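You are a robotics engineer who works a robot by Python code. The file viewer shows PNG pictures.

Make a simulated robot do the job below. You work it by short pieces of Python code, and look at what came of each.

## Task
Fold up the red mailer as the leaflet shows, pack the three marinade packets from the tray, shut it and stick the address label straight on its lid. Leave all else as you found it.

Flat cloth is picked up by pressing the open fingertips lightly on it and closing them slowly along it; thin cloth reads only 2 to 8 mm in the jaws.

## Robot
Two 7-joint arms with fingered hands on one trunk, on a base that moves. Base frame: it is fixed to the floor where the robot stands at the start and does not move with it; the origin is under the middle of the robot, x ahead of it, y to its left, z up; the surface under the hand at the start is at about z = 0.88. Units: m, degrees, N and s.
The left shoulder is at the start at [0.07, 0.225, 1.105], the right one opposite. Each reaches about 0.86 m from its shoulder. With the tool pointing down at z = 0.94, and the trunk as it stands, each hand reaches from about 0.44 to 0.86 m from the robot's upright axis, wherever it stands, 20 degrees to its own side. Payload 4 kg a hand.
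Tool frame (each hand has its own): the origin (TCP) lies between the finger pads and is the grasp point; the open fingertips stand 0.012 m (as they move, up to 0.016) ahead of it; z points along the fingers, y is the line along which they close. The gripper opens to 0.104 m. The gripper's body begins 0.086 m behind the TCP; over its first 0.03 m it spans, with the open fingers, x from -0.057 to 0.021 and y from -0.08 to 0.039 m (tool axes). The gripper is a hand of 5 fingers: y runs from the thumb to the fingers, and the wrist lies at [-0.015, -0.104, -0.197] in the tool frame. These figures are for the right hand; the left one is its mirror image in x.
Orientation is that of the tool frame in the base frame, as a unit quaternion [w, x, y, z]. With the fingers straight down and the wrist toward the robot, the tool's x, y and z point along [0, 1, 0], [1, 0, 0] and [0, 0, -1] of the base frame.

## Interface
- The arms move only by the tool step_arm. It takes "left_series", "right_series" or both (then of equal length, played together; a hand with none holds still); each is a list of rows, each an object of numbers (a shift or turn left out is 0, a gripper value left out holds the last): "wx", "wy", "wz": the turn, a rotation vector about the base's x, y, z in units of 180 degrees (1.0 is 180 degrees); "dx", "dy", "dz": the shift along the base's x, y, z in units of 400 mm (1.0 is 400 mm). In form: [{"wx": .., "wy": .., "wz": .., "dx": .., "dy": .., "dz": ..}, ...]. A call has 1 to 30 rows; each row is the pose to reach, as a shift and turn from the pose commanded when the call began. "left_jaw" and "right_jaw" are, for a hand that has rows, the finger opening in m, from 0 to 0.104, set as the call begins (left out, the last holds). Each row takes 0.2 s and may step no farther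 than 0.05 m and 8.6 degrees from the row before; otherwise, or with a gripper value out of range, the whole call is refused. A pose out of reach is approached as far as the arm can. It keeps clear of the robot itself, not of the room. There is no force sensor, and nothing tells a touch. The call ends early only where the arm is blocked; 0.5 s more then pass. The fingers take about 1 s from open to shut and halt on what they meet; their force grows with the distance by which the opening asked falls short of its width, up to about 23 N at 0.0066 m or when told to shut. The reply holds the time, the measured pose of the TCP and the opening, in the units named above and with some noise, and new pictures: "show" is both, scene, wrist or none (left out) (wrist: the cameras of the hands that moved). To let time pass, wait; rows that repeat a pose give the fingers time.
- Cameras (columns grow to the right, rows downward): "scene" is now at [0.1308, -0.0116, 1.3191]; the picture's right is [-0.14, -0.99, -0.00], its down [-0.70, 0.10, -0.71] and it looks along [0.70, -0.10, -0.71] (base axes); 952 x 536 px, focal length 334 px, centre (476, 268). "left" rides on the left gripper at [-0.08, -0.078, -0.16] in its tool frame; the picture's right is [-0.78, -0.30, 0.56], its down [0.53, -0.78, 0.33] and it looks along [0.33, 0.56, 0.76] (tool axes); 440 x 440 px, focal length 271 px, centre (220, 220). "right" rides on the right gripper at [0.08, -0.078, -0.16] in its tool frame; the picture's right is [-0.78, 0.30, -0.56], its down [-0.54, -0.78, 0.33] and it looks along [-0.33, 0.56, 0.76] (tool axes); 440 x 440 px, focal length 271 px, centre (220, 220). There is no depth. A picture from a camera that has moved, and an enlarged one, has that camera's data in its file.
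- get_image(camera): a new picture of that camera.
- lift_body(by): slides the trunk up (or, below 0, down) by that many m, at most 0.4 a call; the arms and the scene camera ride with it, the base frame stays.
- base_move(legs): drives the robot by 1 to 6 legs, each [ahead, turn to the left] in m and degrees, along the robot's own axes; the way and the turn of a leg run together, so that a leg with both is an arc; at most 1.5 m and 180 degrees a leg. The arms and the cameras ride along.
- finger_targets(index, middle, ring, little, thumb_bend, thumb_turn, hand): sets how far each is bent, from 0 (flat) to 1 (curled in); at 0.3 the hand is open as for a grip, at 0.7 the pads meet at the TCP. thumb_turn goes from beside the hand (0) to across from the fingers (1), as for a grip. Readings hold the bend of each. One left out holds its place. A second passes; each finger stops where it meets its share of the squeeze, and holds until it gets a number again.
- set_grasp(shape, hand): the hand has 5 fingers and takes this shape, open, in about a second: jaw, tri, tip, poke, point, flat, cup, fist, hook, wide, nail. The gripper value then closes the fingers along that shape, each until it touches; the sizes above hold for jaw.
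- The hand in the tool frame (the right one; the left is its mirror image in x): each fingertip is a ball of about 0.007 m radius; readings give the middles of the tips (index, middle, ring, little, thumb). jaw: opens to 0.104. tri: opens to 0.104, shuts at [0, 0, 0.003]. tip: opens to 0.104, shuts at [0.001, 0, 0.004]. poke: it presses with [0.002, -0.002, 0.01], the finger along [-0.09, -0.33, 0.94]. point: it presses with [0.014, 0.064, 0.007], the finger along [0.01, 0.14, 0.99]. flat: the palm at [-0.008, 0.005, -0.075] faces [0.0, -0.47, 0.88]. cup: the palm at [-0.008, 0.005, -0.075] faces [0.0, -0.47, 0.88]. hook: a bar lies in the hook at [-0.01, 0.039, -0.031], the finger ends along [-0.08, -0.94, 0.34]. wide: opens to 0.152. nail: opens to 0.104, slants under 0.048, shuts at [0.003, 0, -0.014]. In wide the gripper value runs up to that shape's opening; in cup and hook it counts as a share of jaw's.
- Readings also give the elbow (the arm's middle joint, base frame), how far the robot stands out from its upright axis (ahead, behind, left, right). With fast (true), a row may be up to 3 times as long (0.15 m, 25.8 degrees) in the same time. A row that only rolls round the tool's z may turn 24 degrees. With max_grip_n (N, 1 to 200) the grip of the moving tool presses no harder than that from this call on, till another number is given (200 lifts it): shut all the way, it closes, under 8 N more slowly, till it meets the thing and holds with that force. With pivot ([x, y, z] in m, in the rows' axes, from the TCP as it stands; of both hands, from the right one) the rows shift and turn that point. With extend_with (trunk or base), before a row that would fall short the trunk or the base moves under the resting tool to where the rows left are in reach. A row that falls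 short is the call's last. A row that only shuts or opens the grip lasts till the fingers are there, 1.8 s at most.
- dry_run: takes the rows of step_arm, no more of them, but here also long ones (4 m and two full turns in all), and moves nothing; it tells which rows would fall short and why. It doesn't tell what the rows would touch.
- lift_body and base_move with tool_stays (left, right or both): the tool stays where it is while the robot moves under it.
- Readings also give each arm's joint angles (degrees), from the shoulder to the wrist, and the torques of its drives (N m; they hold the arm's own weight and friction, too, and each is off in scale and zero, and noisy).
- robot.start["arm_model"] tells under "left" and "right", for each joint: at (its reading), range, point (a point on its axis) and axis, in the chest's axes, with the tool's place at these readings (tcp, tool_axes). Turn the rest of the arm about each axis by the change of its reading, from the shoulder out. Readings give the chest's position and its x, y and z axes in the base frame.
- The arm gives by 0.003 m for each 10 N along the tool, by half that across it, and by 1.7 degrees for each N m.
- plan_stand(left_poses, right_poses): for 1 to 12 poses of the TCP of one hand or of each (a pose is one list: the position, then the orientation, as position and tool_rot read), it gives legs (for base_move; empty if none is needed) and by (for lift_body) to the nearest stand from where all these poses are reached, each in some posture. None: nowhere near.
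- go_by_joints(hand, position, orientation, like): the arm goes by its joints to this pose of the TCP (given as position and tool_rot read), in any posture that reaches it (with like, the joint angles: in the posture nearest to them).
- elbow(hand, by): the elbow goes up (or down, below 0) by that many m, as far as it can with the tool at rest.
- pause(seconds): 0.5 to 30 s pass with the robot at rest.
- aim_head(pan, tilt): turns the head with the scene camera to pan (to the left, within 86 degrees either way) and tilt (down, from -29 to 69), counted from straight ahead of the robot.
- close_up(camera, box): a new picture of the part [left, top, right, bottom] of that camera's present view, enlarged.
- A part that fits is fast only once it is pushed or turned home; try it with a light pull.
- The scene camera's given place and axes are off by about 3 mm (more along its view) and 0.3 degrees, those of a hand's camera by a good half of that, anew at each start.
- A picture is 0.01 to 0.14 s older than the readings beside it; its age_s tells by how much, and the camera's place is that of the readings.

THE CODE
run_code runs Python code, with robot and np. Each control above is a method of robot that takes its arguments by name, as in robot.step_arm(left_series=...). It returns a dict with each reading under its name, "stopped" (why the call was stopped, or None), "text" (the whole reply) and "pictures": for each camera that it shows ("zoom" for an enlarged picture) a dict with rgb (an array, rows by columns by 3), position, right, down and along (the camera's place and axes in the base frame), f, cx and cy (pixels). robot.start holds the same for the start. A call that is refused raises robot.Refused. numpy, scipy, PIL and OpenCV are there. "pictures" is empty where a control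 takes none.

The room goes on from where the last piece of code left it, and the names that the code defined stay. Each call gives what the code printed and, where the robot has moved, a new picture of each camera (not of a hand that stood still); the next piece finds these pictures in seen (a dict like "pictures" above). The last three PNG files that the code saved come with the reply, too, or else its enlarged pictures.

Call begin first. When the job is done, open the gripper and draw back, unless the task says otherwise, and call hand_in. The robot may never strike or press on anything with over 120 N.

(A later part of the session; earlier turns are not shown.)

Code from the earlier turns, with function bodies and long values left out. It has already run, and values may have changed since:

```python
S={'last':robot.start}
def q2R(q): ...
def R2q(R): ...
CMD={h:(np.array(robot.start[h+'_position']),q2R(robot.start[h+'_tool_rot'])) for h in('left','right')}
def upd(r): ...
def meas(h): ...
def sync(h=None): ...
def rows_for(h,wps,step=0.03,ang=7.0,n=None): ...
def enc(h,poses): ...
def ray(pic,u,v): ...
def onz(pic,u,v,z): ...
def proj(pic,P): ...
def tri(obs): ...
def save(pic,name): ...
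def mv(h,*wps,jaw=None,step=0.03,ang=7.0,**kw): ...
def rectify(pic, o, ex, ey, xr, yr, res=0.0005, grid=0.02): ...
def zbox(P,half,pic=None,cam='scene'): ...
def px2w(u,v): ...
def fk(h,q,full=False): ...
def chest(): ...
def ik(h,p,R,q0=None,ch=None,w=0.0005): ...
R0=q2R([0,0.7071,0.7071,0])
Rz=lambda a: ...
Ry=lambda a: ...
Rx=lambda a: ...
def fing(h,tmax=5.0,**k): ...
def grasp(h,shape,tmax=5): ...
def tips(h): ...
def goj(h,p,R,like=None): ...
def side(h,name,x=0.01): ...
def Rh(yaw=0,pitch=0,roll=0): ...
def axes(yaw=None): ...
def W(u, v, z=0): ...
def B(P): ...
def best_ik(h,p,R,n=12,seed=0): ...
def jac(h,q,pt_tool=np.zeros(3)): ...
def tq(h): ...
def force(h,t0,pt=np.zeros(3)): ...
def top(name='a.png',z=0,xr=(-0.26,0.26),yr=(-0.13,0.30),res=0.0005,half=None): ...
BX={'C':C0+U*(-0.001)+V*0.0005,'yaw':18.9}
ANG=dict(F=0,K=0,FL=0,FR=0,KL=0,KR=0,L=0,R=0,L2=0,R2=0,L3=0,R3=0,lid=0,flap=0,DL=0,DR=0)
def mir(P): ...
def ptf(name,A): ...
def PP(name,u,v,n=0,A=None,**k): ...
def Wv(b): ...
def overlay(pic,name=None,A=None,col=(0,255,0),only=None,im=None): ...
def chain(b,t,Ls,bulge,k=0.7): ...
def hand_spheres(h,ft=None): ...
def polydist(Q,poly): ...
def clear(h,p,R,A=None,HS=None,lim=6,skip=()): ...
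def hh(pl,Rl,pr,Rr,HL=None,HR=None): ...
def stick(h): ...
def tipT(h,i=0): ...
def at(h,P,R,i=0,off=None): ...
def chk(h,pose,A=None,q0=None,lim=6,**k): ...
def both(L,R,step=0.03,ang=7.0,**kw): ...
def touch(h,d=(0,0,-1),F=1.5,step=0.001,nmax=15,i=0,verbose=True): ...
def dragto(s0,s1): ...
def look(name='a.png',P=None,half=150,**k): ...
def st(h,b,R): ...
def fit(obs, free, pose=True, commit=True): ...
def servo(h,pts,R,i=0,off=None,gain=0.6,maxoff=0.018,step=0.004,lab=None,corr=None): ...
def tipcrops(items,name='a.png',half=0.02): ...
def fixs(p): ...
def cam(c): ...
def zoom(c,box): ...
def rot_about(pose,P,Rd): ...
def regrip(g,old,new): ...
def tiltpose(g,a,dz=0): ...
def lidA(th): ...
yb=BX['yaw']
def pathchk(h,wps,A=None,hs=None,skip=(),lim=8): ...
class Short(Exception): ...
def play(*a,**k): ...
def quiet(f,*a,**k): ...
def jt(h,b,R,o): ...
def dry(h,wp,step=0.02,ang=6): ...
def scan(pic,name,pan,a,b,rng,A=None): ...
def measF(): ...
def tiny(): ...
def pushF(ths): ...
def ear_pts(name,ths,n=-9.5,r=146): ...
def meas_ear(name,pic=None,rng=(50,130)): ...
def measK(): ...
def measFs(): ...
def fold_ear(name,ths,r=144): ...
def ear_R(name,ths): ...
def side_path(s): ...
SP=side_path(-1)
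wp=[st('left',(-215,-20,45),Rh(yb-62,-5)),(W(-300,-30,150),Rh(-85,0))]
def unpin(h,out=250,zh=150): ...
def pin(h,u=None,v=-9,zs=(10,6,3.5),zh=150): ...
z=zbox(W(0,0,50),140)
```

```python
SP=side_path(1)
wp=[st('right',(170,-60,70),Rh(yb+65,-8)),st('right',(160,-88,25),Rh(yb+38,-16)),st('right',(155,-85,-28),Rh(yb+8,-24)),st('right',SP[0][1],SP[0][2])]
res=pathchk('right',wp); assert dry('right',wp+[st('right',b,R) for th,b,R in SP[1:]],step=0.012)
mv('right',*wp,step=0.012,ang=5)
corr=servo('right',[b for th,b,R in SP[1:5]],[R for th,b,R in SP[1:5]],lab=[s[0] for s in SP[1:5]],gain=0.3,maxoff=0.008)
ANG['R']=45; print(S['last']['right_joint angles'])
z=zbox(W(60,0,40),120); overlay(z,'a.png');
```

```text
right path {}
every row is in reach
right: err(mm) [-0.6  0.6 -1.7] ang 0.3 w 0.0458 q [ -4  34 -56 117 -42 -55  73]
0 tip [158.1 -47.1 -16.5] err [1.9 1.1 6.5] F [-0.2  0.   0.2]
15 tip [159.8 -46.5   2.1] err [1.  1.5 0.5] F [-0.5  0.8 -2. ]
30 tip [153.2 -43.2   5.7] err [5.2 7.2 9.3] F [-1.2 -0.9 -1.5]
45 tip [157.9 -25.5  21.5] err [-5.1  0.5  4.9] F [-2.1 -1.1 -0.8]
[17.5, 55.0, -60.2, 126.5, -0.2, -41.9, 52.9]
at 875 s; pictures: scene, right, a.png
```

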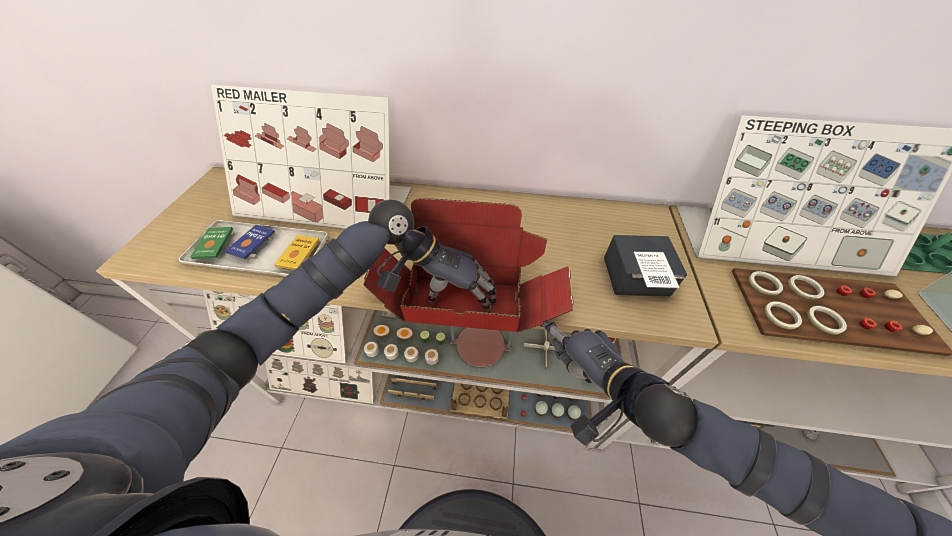

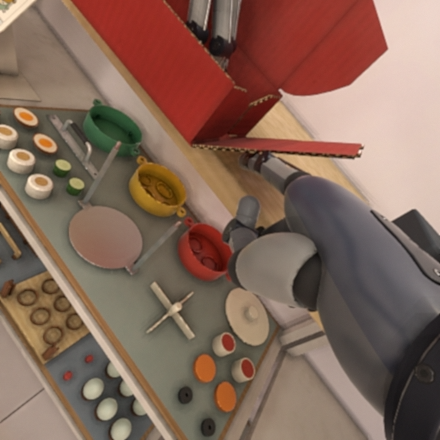

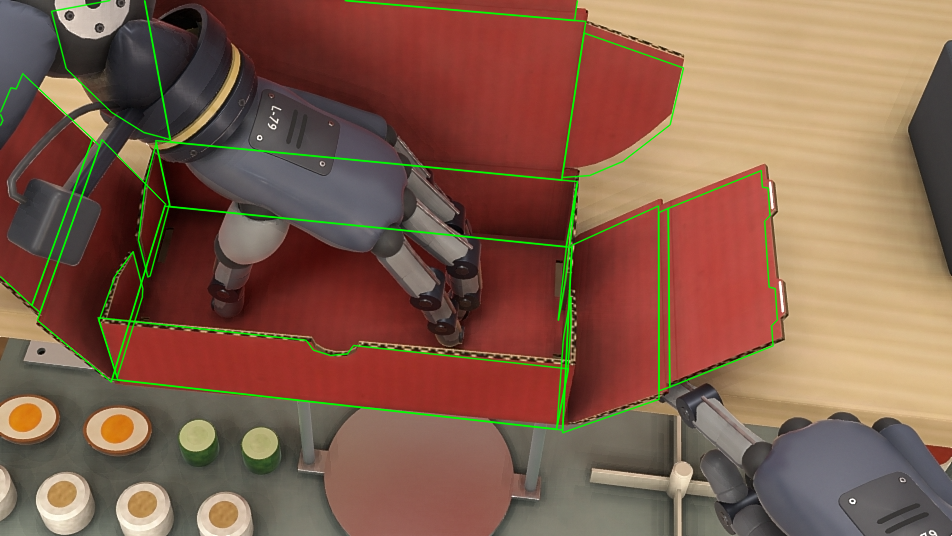

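```python
servo('right',[b for th,b,R in SP[5:]],[R for th,b,R in SP[5:]],lab=[s[0] for s in SP[5:]],gain=0.3,maxoff=0.008,corr=corr*0.5)
ANG['R']=90; print(S['last']['right_joint angles'])
z=zbox(W(60,0,50),120); overlay(z,'a.png'); save(cam('right'),'b.png')
quiet(mv,'right',*[st('right',PP('R',160,-10,n,R=t),SP[-1][2]) for t,n in[(78,-9.5),(65,-10),(55,-16)]],step=0.004)
ANG['R']=61
wp=[st('right',(205,-40,45),Rh(yb+62,-5)),(W(290,-30,140),Rh(85,0))]
res=pathchk('right',wp); assert dry('right',wp) and res.get('disp',(0,99))[1]>10; mv('right',*wp,step=0.02)
zs=zbox(W(0,0,60),140); save(zs,'c.png');
```

```text
60 tip [144.7 -20.8  35.4] err [-0.2  2.8  0.5] F [-4.3 -4.2  1.8]
75 tip [138.   -9.4  40.2] err [-4.  -2.6  2.7] F [-6.7 -3.2  1.6]
85 tip [131.7  -5.1  43.1] err [-5.6 -4.9  2.9] F [-5.7 -2.8  1.9]
92 tip [121.3 -10.2  47.4] err [-1.   0.2 -0.1] F [-2.1 -5.5 -0.2]
[59.2, 56.5, -85.2, 113.0, 68.7, -32.9, -3.1]
right path {}
every row is in reach
right: err(mm) [-1.1  2.1 -0.4] ang 0.3 w 0.0459 q [ 76  60 -77 103 110 -66 -48]
at 890 s; pictures: scene, right, a.png, b.png, c.png
```

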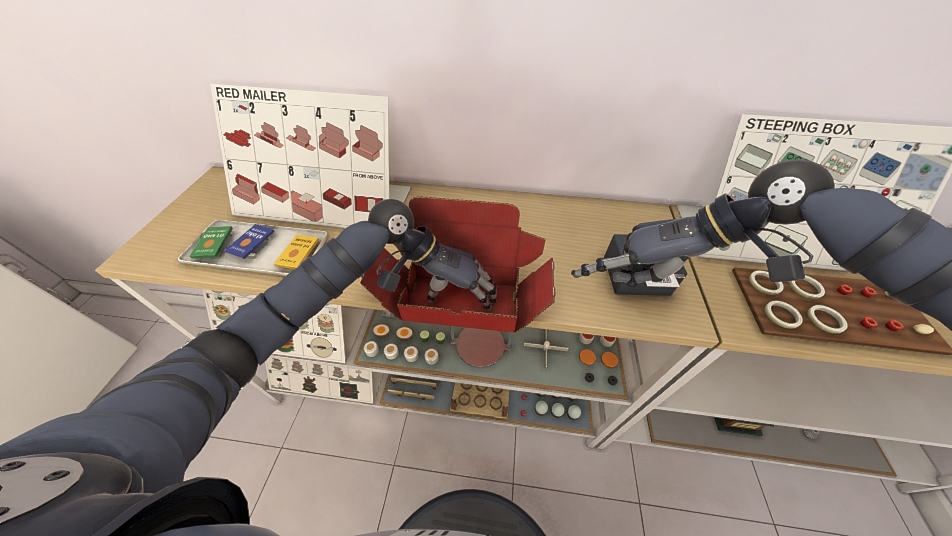

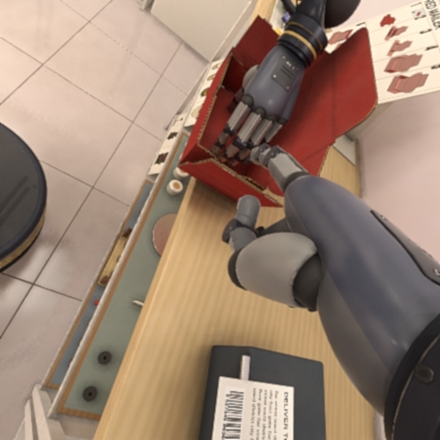

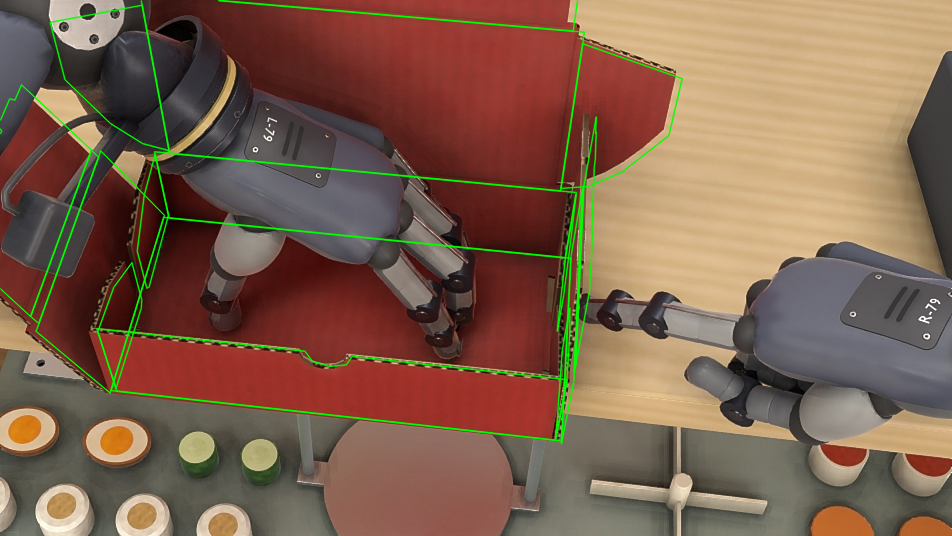

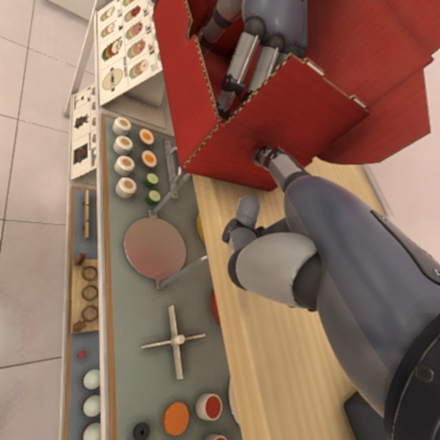

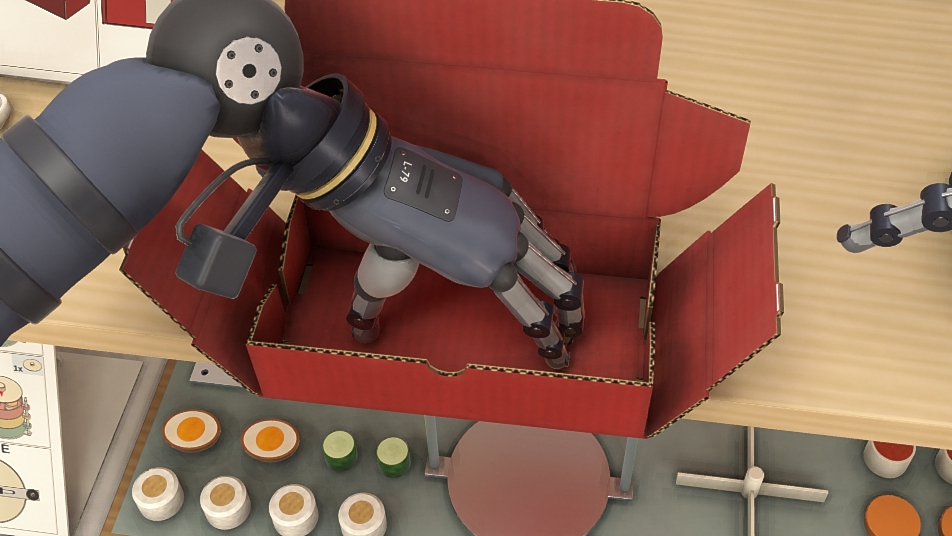

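```python
Rpin=CMD['left'][1]
mv('left',W(-5,-10,22),step=0.004); mv('left',W(-25,-10,22),jaw=0.084); mv('left',W(-46,-10,20),step=0.008)
t0=tq('left')
for z in (12,8,4.5,2.5): quiet(mv,'left',W(-46,-10,z),step=0.002)
print(B(tips('left')),force('left',t0))
r=grasp('right','jaw'); r=mv('right',CMD['right'][0],jaw=0.07); print(r['right_fingertips'])
zs=zbox(W(20,0,60),130); save(zs,'c.png');
```

```text
left: err(mm) [-1.8  1.   0.7] ang 0.2 w 0.1015 q [ 40  30 -42  94  76 -80 -48]
left: err(mm) [-0.4  1.  -0.7] ang 0.2 w 0.0887 q [ 39  32 -40  94  78 -80 -50]
left: err(mm) [ 0.3  1.1 -0.4] ang 0.2 w 0.0819 q [ 38  35 -39  94  80 -81 -53]
[[  3.4 -15.8   7.9]
 [  1.9   1.3   8.7]
 [  4.2  18.6  12.7]
 [  2.7  33.1  27.9]
 [-96.4  -9.8   8.2]] [-0.6676  1.601  16.6167]
right: err(mm) [ 0.4  1.7 -0.3] ang 0.2 w 0.0685 q [ 76  60 -77 103 110 -66 -48]
[[0.0059, 0.0426, 0.004], [-0.0111, 0.0424, 0.0038], [-0.0272, 0.043, -0.0004], [-0.0421, 0.04, -0.0126], [-0.0002, -0.0441, 0.0036]]
at 903 s; pictures: scene, right, left, c.png
```

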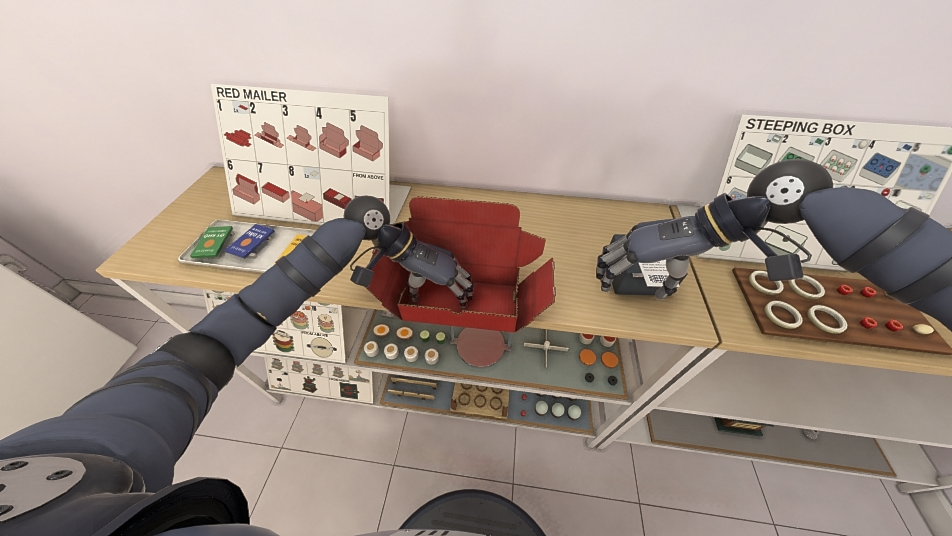

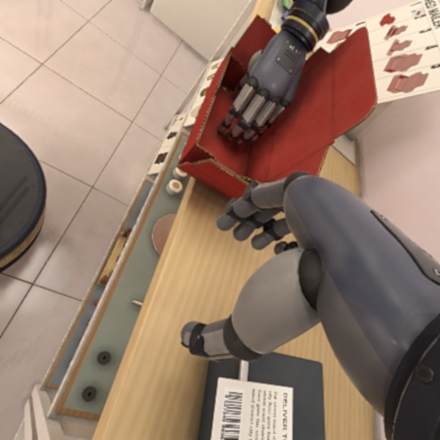

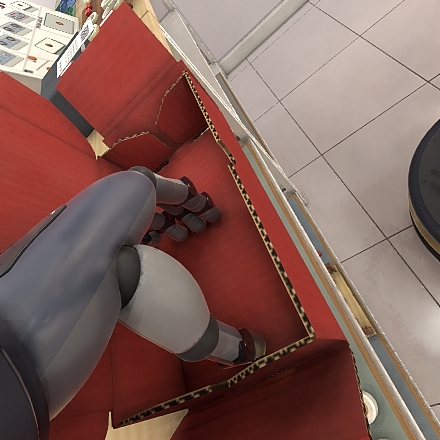

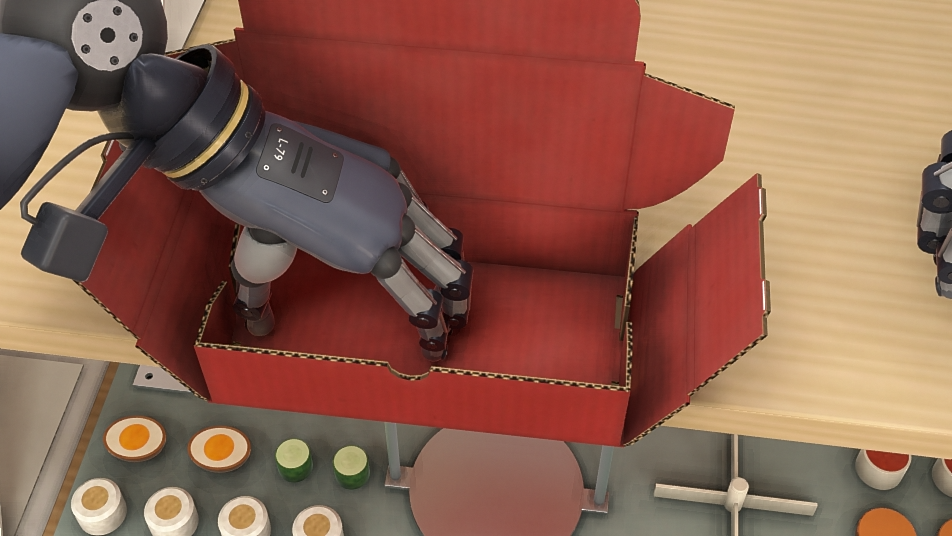

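```python
pl_=cam('left')
fit([(zs,'F',-110.7,-113,197,344),(zs,'F',110.7,-113,628,388),(zs,'K',110.7,112.5,637,211),(zs,'DR',148.5,198,734,107),(zs,'R3',230,50.5,758,174),(zs,'R3',230,-50.5,767,334),(zs,'R',169.5,-57.5,690,402),(zs,'L',-169.5,-57.5,136,346),(zs,'F',109.5,-56,622,444,-2.5),(zs,'F',-109.5,-56,210,400,-2.5)],['F','K','R','L'])
yb=BX['yaw']
overlay(zs,'a.png'); overlay(pl_,'b.png')
def jaw_tips(h,w):
    y=w*500+7; T=np.array([[6,y,4],[-11,y,4],[-27.5,y+0.5,0],[-42,y-2,-12.5],[0,-y-1.5,3.4]])/1000
    return T*[-1,1,1] if h=='left' else T
def two(s,f,t,v0=-10):   # f: fingertip (|u|,z), t: thumb (|u|,z) -> pose, opening
    f=np.array(f,float);t=np.array(t,float); d=f-t; D=np.linalg.norm(d); w=max(0,(D-15.5)/1000)
    pit=np.degrees(np.arctan2(-d[1],-d[0])); R=Rh(BX['yaw']+s*90,pit); m=f-d/D*(w*500+7)
    return (W(s*m[0],v0,m[1])-R.apply([0,0,0.0038]),R),w
def roll_plan(s):
    a,b,c=('R','R2','R3') if s>0 else ('L','L2','L3'); out=[]
    for th,p2,p3,r,th_ in [(58,0,0,38,None),(75,6,5,38,None),(90,14,12,38,None),(90,35,15,40,(160,55)),(90,55,18,40,(138,48)),(90,72,20,40,(125,43)),(90,85,22,40,(123,42)),(90,90,32,40,(123,42)),(90,90,47,39,(123,40)),(90,90,62,37,(123,37)),(90,90,75,34,(123,34)),(90,90,84,32,(123,32))]:
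        A={a:th,b:p2,c:p3}; f=PP(c,s*(175.5+r),0,-9.5,**A); f=(abs(f[0]),f[2])
        t=th_ or (f[0]+74,f[1]-42.7)
        ps,w=two(s,f,t); out.append((A,ps,w,f))
    return out
RP=roll_plan(1); q=None
for A,ps,w,f in RP:
    hs=hand_spheres('right',jaw_tips('right',w)); print(A,np.round(f),round(w,4),round((ps[1]*R0.inv()).as_euler('ZYX',degrees=True)[1]),hh(*meas('left'),*ps,HR=hs)); q=chk('right',ps,A,q0=q,HS=hs)
```

```text
C [0.4747 0.0757 0.882 ] yaw 1.03 {'F': 88.7, 'K': 90.9, 'R': 62.0, 'L': 58.7} res 4.1
{'R': 58, 'R2': 0, 'R3': 0} [174.  80.] 0.0699 -30 (148.1, 'mid1', 'mid3')
right ik 0.0 0.0 [ 51.  49. -63.  85. 132. -59. -83.] marg 32.0 {'R3': ('mid2', -8.1)}
{'R': 75, 'R2': 6, 'R3': 5} [140.  98.] 0.0699 -30 (120.3, 'mid1', 'mid3')
right ik 0.0 0.0 [ 53.  46. -65.  89. 130. -55. -78.] marg 34.0 {'R3': ('mid2', -1.4)}
{'R': 90, 'R2': 14, 'R3': 12} [103. 101.] 0.0699 -30 (87.5, 'mid1', 'mid3')
right ik 0.0 0.0 [ 55.  43. -67.  90. 127. -52. -74.] marg 37.0 {'R3': ('idx3', 0.9)}
{'R': 90, 'R2': 35, 'R3': 15} [85. 94.] 0.0696 -28 (68.3, 'mid1', 'mid3')
right ik 0.0 0.0 [ 57.  41. -70.  90. 123. -50. -70.] marg 41.0 {'R3': ('idx3', 0.9)}
{'R': 90, 'R2': 55, 'R3': 18} [72. 81.] 0.0581 -26 (51.0, 'mid1', 'mid3')
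right ik 0.0 0.0 [ 57.  38. -71.  90. 121. -48. -68.] marg 43.0 {'R3': ('idx3', 0.9)}
{'R': 90, 'R2': 72, 'R3': 20} [66. 66.] 0.0475 -22 (40.2, 'mid1', 'mid3')
right ik 0.0 0.0 [ 60.  36. -75.  90. 116. -47. -62.] marg 48.0 {'FR': ('th3', 5.6), 'R': ('th3', 3.2), 'R3': ('idx3', 0.9), 'DR': ('palm', 5.6)}
{'R': 90, 'R2': 85, 'R3': 22} [65. 54.] 0.0433 -12 (32.1, 'mid1', 'mid2')
right ik 0.0 0.0 [ 67.  34. -81.  91. 107. -48. -51.] marg 53.0 {'FR': ('th3', 3.4), 'R': ('th3', 1.2), 'R2': ('th3', 3.1), 'R3': ('idx3', 0.9), 'lid': ('palm', 5.5), 'DR': ('palm', 5.9)}
{'R': 90, 'R2': 90, 'R3': 32} [68. 43.] 0.04 -1 (27.2, 'mid1', 'mid2')
right ik 0.0 0.0 [ 73.  30. -87.  90.  98. -53. -40.] marg 53.0 {'FR': ('th3', 3.4), 'R': ('th3', 1.1), 'R2': ('th3', 1.4), 'R3': ('idx3', 0.9), 'lid': ('palm', 5.4)}
{'R': 90, 'R2': 90, 'R3': 47} [73. 34.] 0.0349 6 (23.5, 'mid1', 'mid1')
right ik 0.0 0.0 [ 76.  27. -91.  89.  94. -57. -34.] marg 50.0 {'FR': ('th3', 3.3), 'R': ('th3', 0.5), 'R2': ('th2', 0.6), 'R3': ('idx3', 0.9), 'lid': ('palm', 5.2)}
{'R': 90, 'R2': 90, 'R3': 62} [81. 28.] 0.0276 12 (23.1, 'mid1', 'mid1')
right ik 0.0 0.0 [ 78.  24. -93.  88.  92. -60. -31.] marg 47.0 {'FR': ('th3', 2.4), 'R': ('th2', -1.8), 'R2': ('th2', -1.8), 'R3': ('idx3', 1.0), 'lid': ('palm', 5.0)}
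{'R': 90, 'R2': 90, 'R3': 75} [89. 26.] 0.0199 13 (29.7, 'mid1', 'mid1')
right ik 0.0 0.0 [ 78.  24. -93.  88.  91. -60. -30.] marg 47.0 {'FR': ('th3', 1.7), 'R': ('th2', -3.0), 'R2': ('th2', -3.0), 'R3': ('idx3', 1.0), 'lid': ('palm', 5.0)}
{'R': 90, 'R2': 90, 'R3': 84} [94. 26.] 0.0145 12 (34.0, 'mid1', 'mid1')
right ik 0.0 0.0 [ 78.  25. -93.  88.  92. -60. -31.] marg 48.0 {'KR': ('mid3', 5.4), 'FR': ('th3', 1.8), 'R': ('th2', -2.4), 'R2': ('th2', -2.4), 'R3': ('mid3', 1.0), 'lid': ('palm', 5.0)}
at 903 s; pictures: a.png, b.png
```

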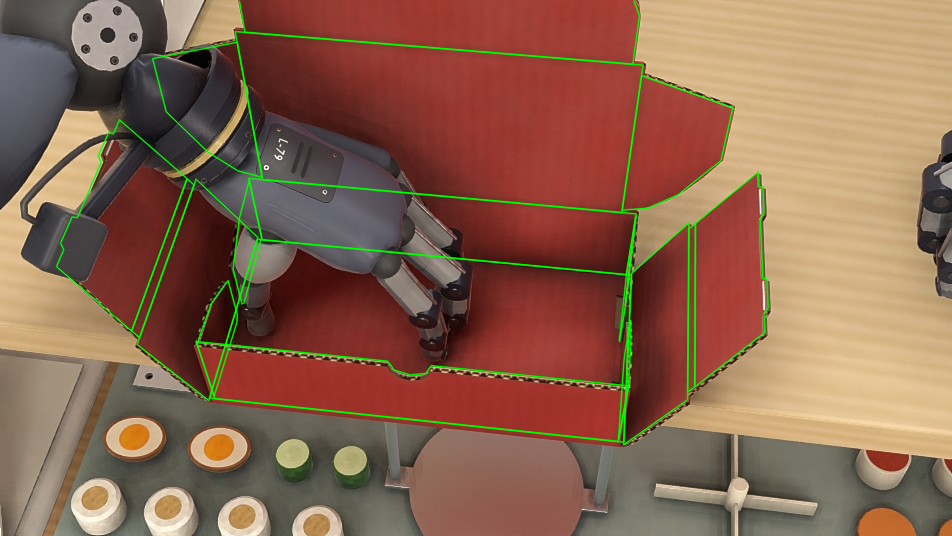

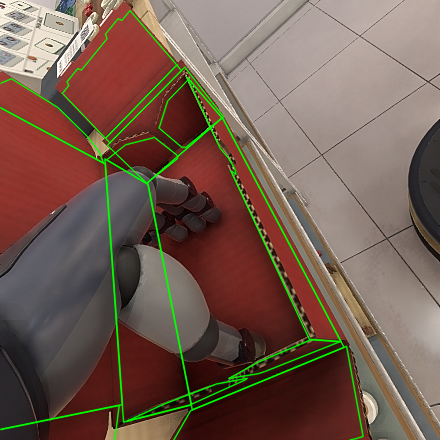

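```python
A,ps,w,f=RP[0]; Uu,Vv=axes()
pre=(ps[0]+Uu*0.022,ps[1])
wp=[(pre[0]+Uu*0.02+[0,0,0.03],pre[1]),pre]
res=pathchk('right',wp); assert dry('right',wp+[r[1] for r in RP]) and res.get('disp',(0,99))[1]>10
mv('right',*wp,step=0.015)
def run_roll(h,steps):
    for A,ps,w,f in steps:
        t0=tq(h); r=quiet(mv,h,ps,jaw=float(w),step=0.004,ang=2.5); T=B(tips(h)); ANG.update(A)
        print(A,'want',np.round(f),'mid',T[1,[0,2]],'idx',T[0,[0,2]],'th',T[4,[0,2]],'w',r[h+'_grip_width'],'lag',(B(meas(h)[0])-B(ps[0])).round(1))
run_roll('right',RP[:4])
z=zbox(W(70,0,60),100); overlay(z,'a.png'); save(cam('left'),'b.png')
```

```text
right path {}
every row is in reach
right: err(mm) [0.1 1.  0.2] ang 0.3 w 0.0685 q [ 54  51 -69  84 138 -60 -88]
{'R': 58, 'R2': 0, 'R3': 0} want [174.  80.] mid [173.7  79.6] idx [172.3  79.6] th [247.7  36.9] w 0.0685 lag [-1.1 -0.3 -0.5]
{'R': 75, 'R2': 6, 'R3': 5} want [140.  98.] mid [138.2  96.7] idx [138.2  96.8] th [213.6  54.1] w 0.0683 lag [-1.5  0.3 -0.9]
{'R': 90, 'R2': 14, 'R3': 12} want [103. 101.] mid [102.1 100.9] idx [102.5  99.9] th [176.7  58.3] w 0.0692 lag [-0.9 -0.2  0.4]
{'R': 90, 'R2': 35, 'R3': 15} want [85. 94.] mid [81.2 93. ] idx [80.8 94.7] th [158.4  54. ] w 0.0685 lag [-2.5  0.8 -0.9]
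at 913 s; pictures: scene, right, a.png, b.png
```

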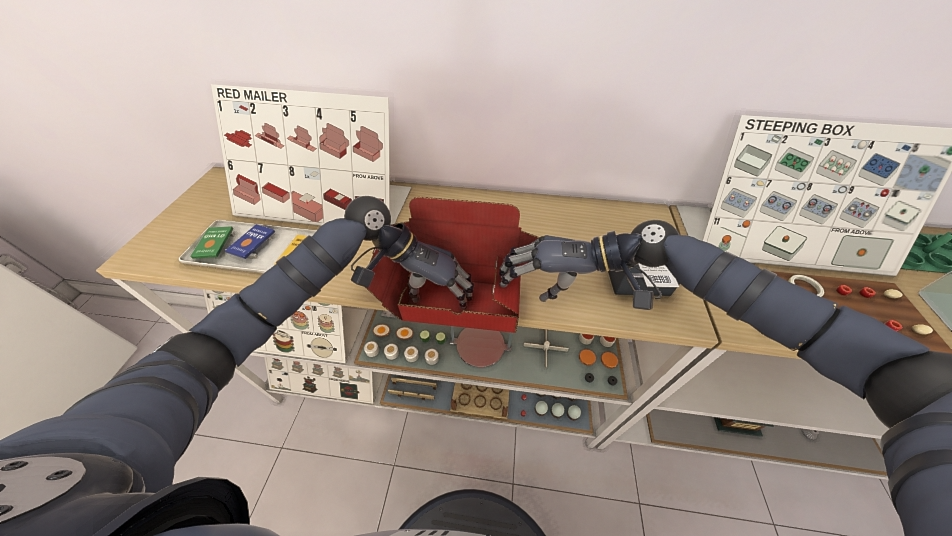

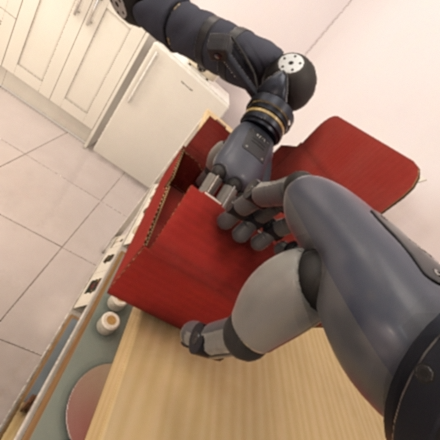

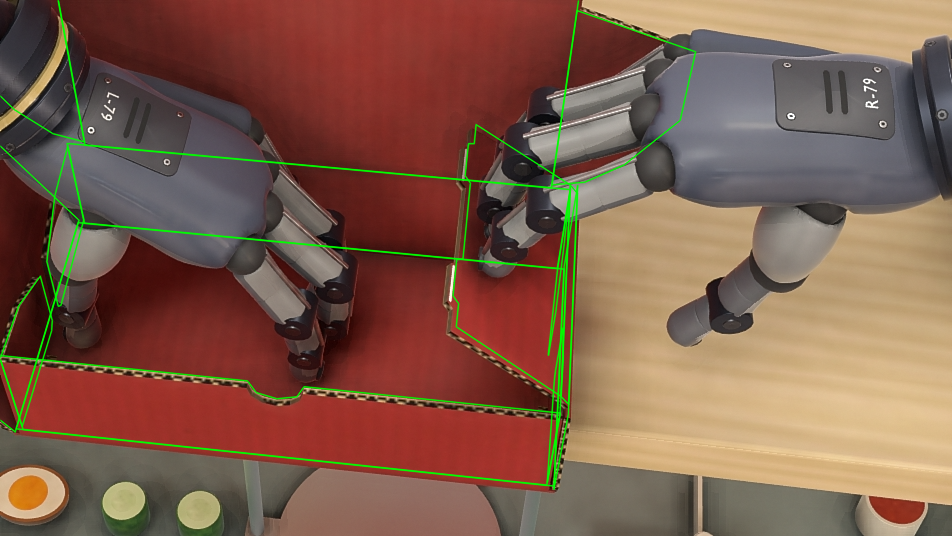

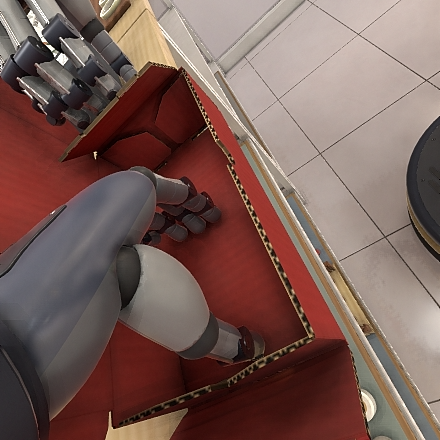

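```python
run_roll('right',RP[4:8])
z=zbox(W(70,0,60),100); overlay(z,'a.png'); save(zoom('left',[40,20,260,240]),'b.png')
```

```text
{'R': 90, 'R2': 55, 'R3': 18} want [72. 81.] mid [68.6 81. ] idx [69.6 80.1] th [135.5  48.7] w 0.0576 lag [-2.8 -0.2 -0.2]
{'R': 90, 'R2': 72, 'R3': 20} want [66. 66.] mid [65.3 65.1] idx [64.1 65.9] th [125.4  42.9] w 0.0482 lag [-1.4 -0.8 -0.6]
{'R': 90, 'R2': 85, 'R3': 22} want [65. 54.] mid [67.8 53. ] idx [68.  53.4] th [122.3  43.4] w 0.0394 lag [-0.3 -0.2  0. ]
{'R': 90, 'R2': 90, 'R3': 32} want [68. 43.] mid [67.2 42. ] idx [67.  43.2] th [123.1  42.4] w 0.0405 lag [-0.8 -0.2 -0.5]
at 919 s; pictures: scene, right, a.png, b.png
```

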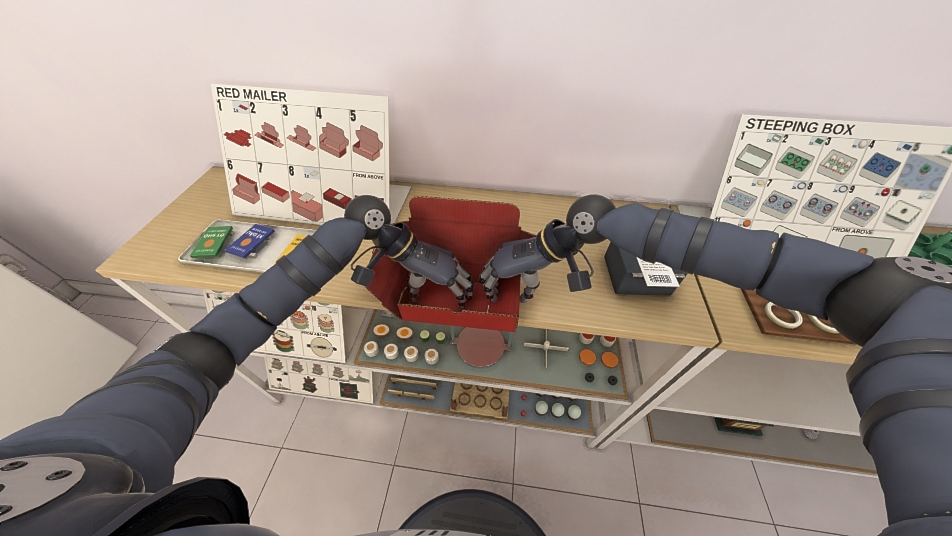

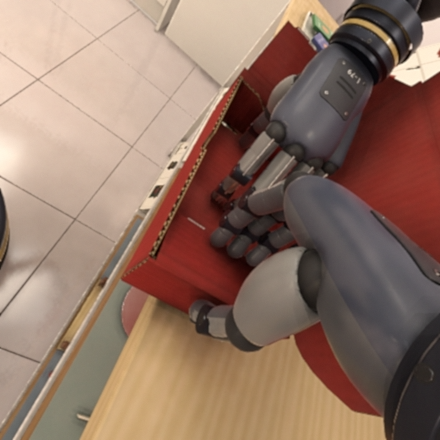

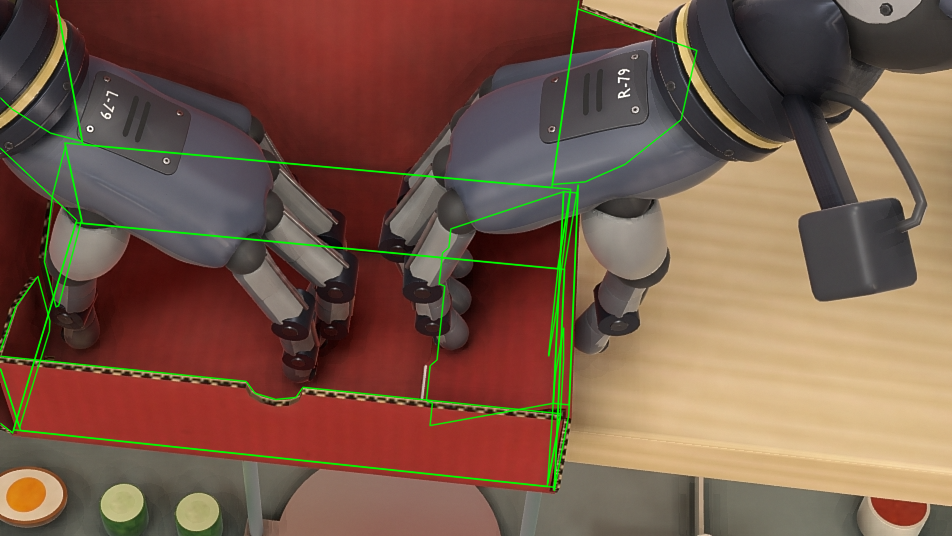

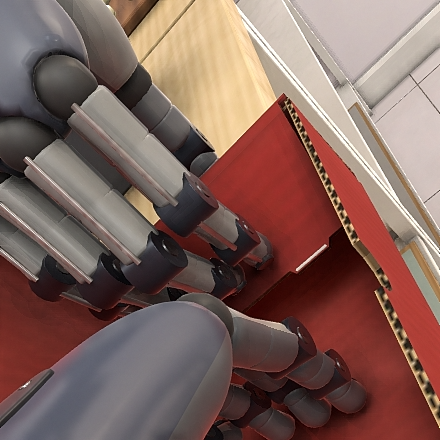

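```python
run_roll('right',RP[8:])
z=zbox(W(70,0,60),100); overlay(z,'a.png'); save(zoom('left',[100,40,260,200]),'b.png')
```

```text
{'R': 90, 'R2': 90, 'R3': 47} want [73. 34.] mid [75.3 35.9] idx [76.9 35.9] th [120.9  40.4] w 0.0329 lag [ 0.5 -0.1  0.4]
{'R': 90, 'R2': 90, 'R3': 62} want [81. 28.] mid [86.4 31.7] idx [87.8 33.2] th [119.9  40.6] w 0.0262 lag [1.9 1.1 2.1]
{'R': 90, 'R2': 90, 'R3': 75} want [89. 26.] mid [88.6 29.6] idx [90.  29.5] th [120.6  37.5] w 0.0212 lag [-0.8  0.8  2.3]
{'R': 90, 'R2': 90, 'R3': 84} want [94. 26.] mid [88.9 29.9] idx [90.4 29.6] th [120.5  37. ] w 0.0207 lag [-2.9  0.4  3.4]
at 923 s; pictures: scene, right, a.png, b.png
```

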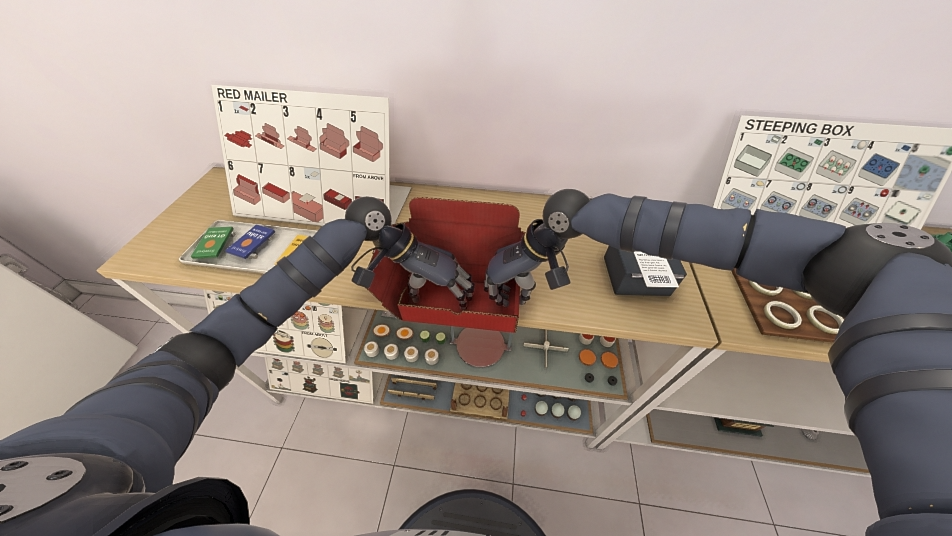

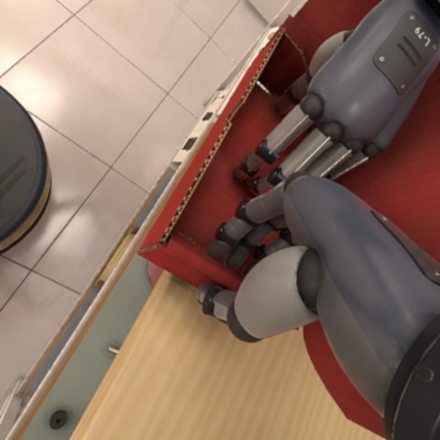

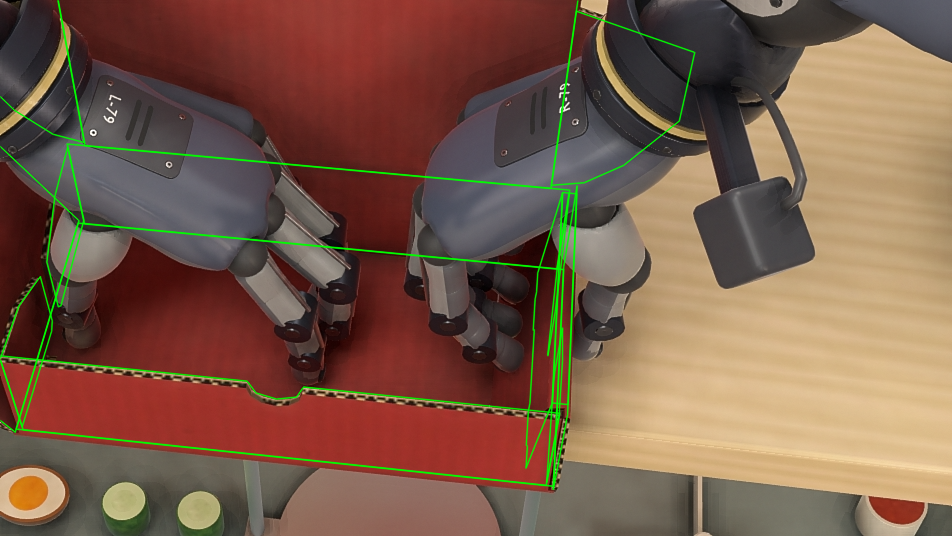

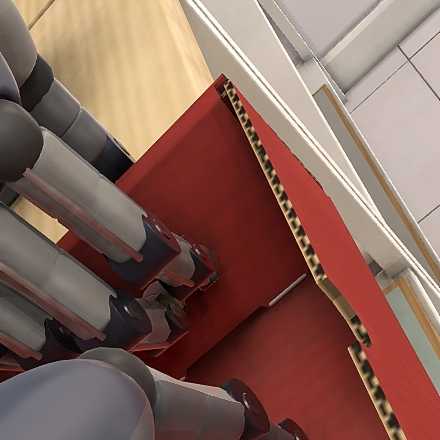

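```python
def rep(h):
    T=B(tips(h)); print('mid',T[1,[0,2]],'idx',T[0,[0,2]],'th',T[4,[0,2]],'w',S['last'][h+'_grip_width'],'lag',(B(meas(h)[0])-B(CMD[h][0])).round(1))
ps,w=two(1,(92,32),(122,36.5)); quiet(mv,'right',ps,jaw=0.0,step=0.002,ang=1.5); rep('right')
ps,w=two(1,(96,34.5),(122,35)); quiet(mv,'right',ps,jaw=0.0,step=0.002,ang=1.5); rep('right')
r=upd(robot.pause(seconds=1)); rep('right')
save(zoom('left',[100,40,260,200]),'b.png')
```

```text
mid [91.9 32.5] idx [93.8 32.8] th [120.5  37.8] w 0.0178 lag [ 0.3  0.8 -0.5]
mid [96.1 32.4] idx [97.1 33. ] th [119.4  35.5] w 0.0157 lag [ 0.   0.6 -2.9]
mid [99.  33.8] idx [99.4 33.4] th [118.7  34.8] w 0.0154 lag [ 0.4  0.6 -3.1]
at 926 s; pictures: scene, right, b.png
```

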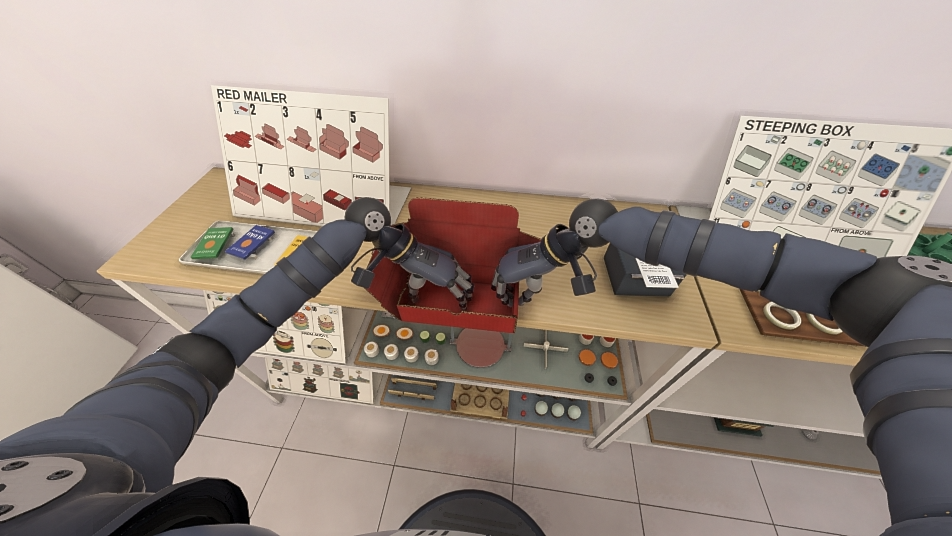

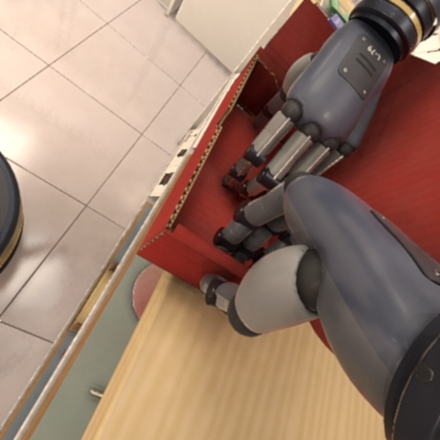

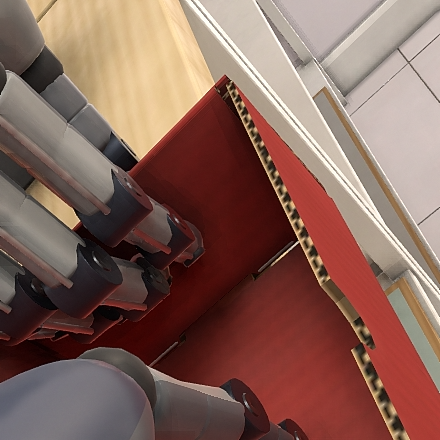

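```python
ps,w=two(1,(98,27),(120,30)); quiet(mv,'right',ps,jaw=0.0,step=0.002,ang=1.5); rep('right')
save(zoom('left',[140,90,240,190]),'a.png')
ps,w=two(1,(98,30),(120,33)); quiet(mv,'right',ps,jaw=0.0,step=0.002,ang=1.5)
for w in (0.012,0.02,0.032):
    quiet(mv,'right',ps,jaw=w); r=upd(robot.pause(seconds=0.5)); rep('right')
save(zoom('left',[140,90,240,190]),'b.png')
z=zbox(W(90,0,40),70); save(z,'c.png')
```

```text
mid [99.4 33.3] idx [100.4  32.1] th [118.9  35.3] w 0.0129 lag [0.5 1.1 2.8]
mid [98.8 32.9] idx [99.2 32.3] th [120.9  35.2] w 0.0135 lag [-0.7 -0.2  0. ]
mid [95.4 30.7] idx [97.2 30.4] th [120.8  35.4] w 0.0219 lag [-1.   0.7 -1.3]
mid [84.4 28.5] idx [82.9 27.9] th [129.7  35.8] w 0.0332 lag [-1.8 -0.4  0.5]
at 932 s; pictures: scene, right, a.png, b.png, c.png
```

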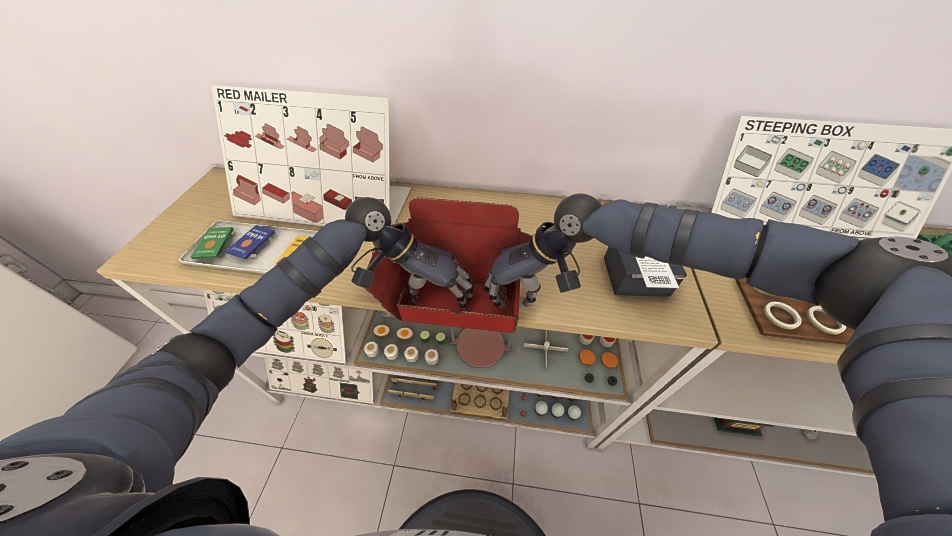

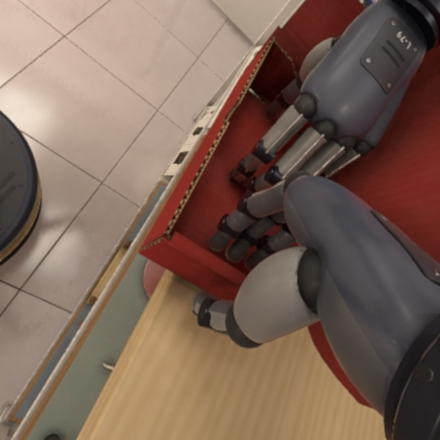

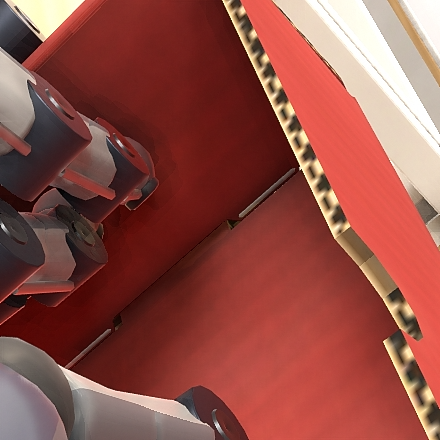

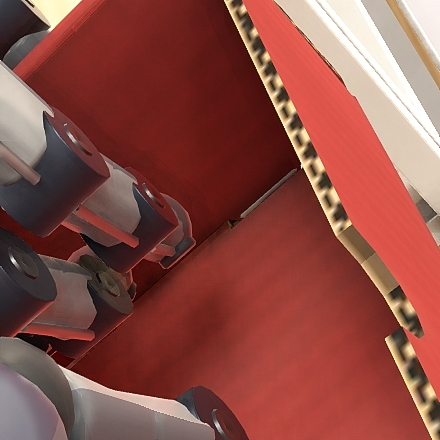

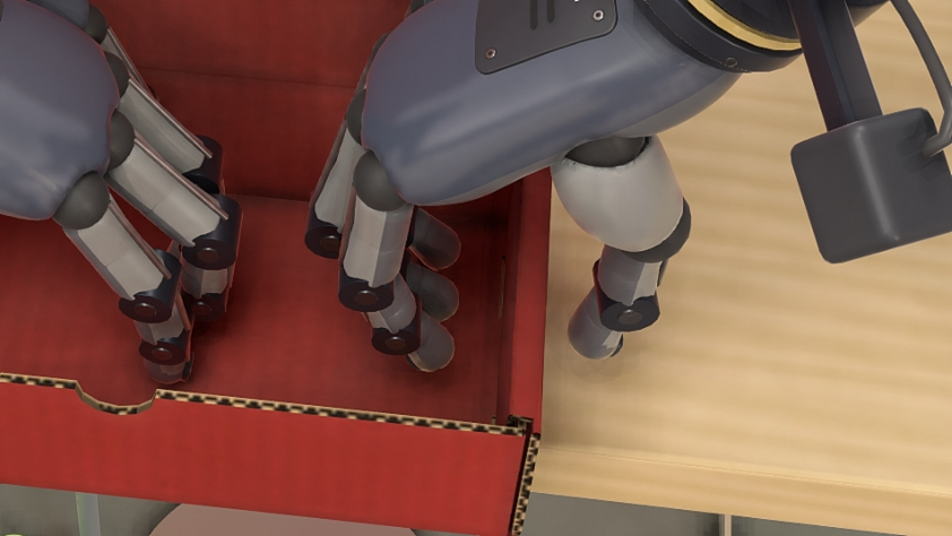

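```python
ANG.update(R=90,R2=90,R3=90)
mv('right',(W(110,-14,100),Rh(yb+90,2)),step=0.01)
mv('left',W(-46,-11,20),step=0.004)
wp=[W(-40,-15,150),W(-290,-30,150)]
res=pathchk('left',wp); assert dry('left',wp); mv('left',*wp,step=0.02,jaw=0.07)
mv('right',(W(42,-13,95),Rh(yb+90,-1)),jaw=0.084,step=0.02)
zs=zbox(W(-20,0,60),130); overlay(zs,'a.png'); save(zs,'b.png')
```

```text
right: err(mm) [ 0.7  2.7 -2. ] ang 0.1 w 0.0332 q [ 86  31 -96  94 106 -52 -36]
left: err(mm) [ 0.5  1.5 -0.9] ang 0.0 w 0.0833 q [ 38  35 -39  94  80 -81 -54]
left path {'FL': ('th3', 4.1), 'lid': ('palm', 6.3)}
every row is in reach
left: err(mm) [-0.5  1.2 -1.8] ang 0.0 w 0.071 q [  40   60  -21   86  103 -101  -71]
right: err(mm) [ 0.   0.7 -1.1] ang 0.4 w 0.0821 q [ 85  23 -96  90 105 -48 -32]
at 942 s; pictures: scene, right, left, a.png, b.png
```

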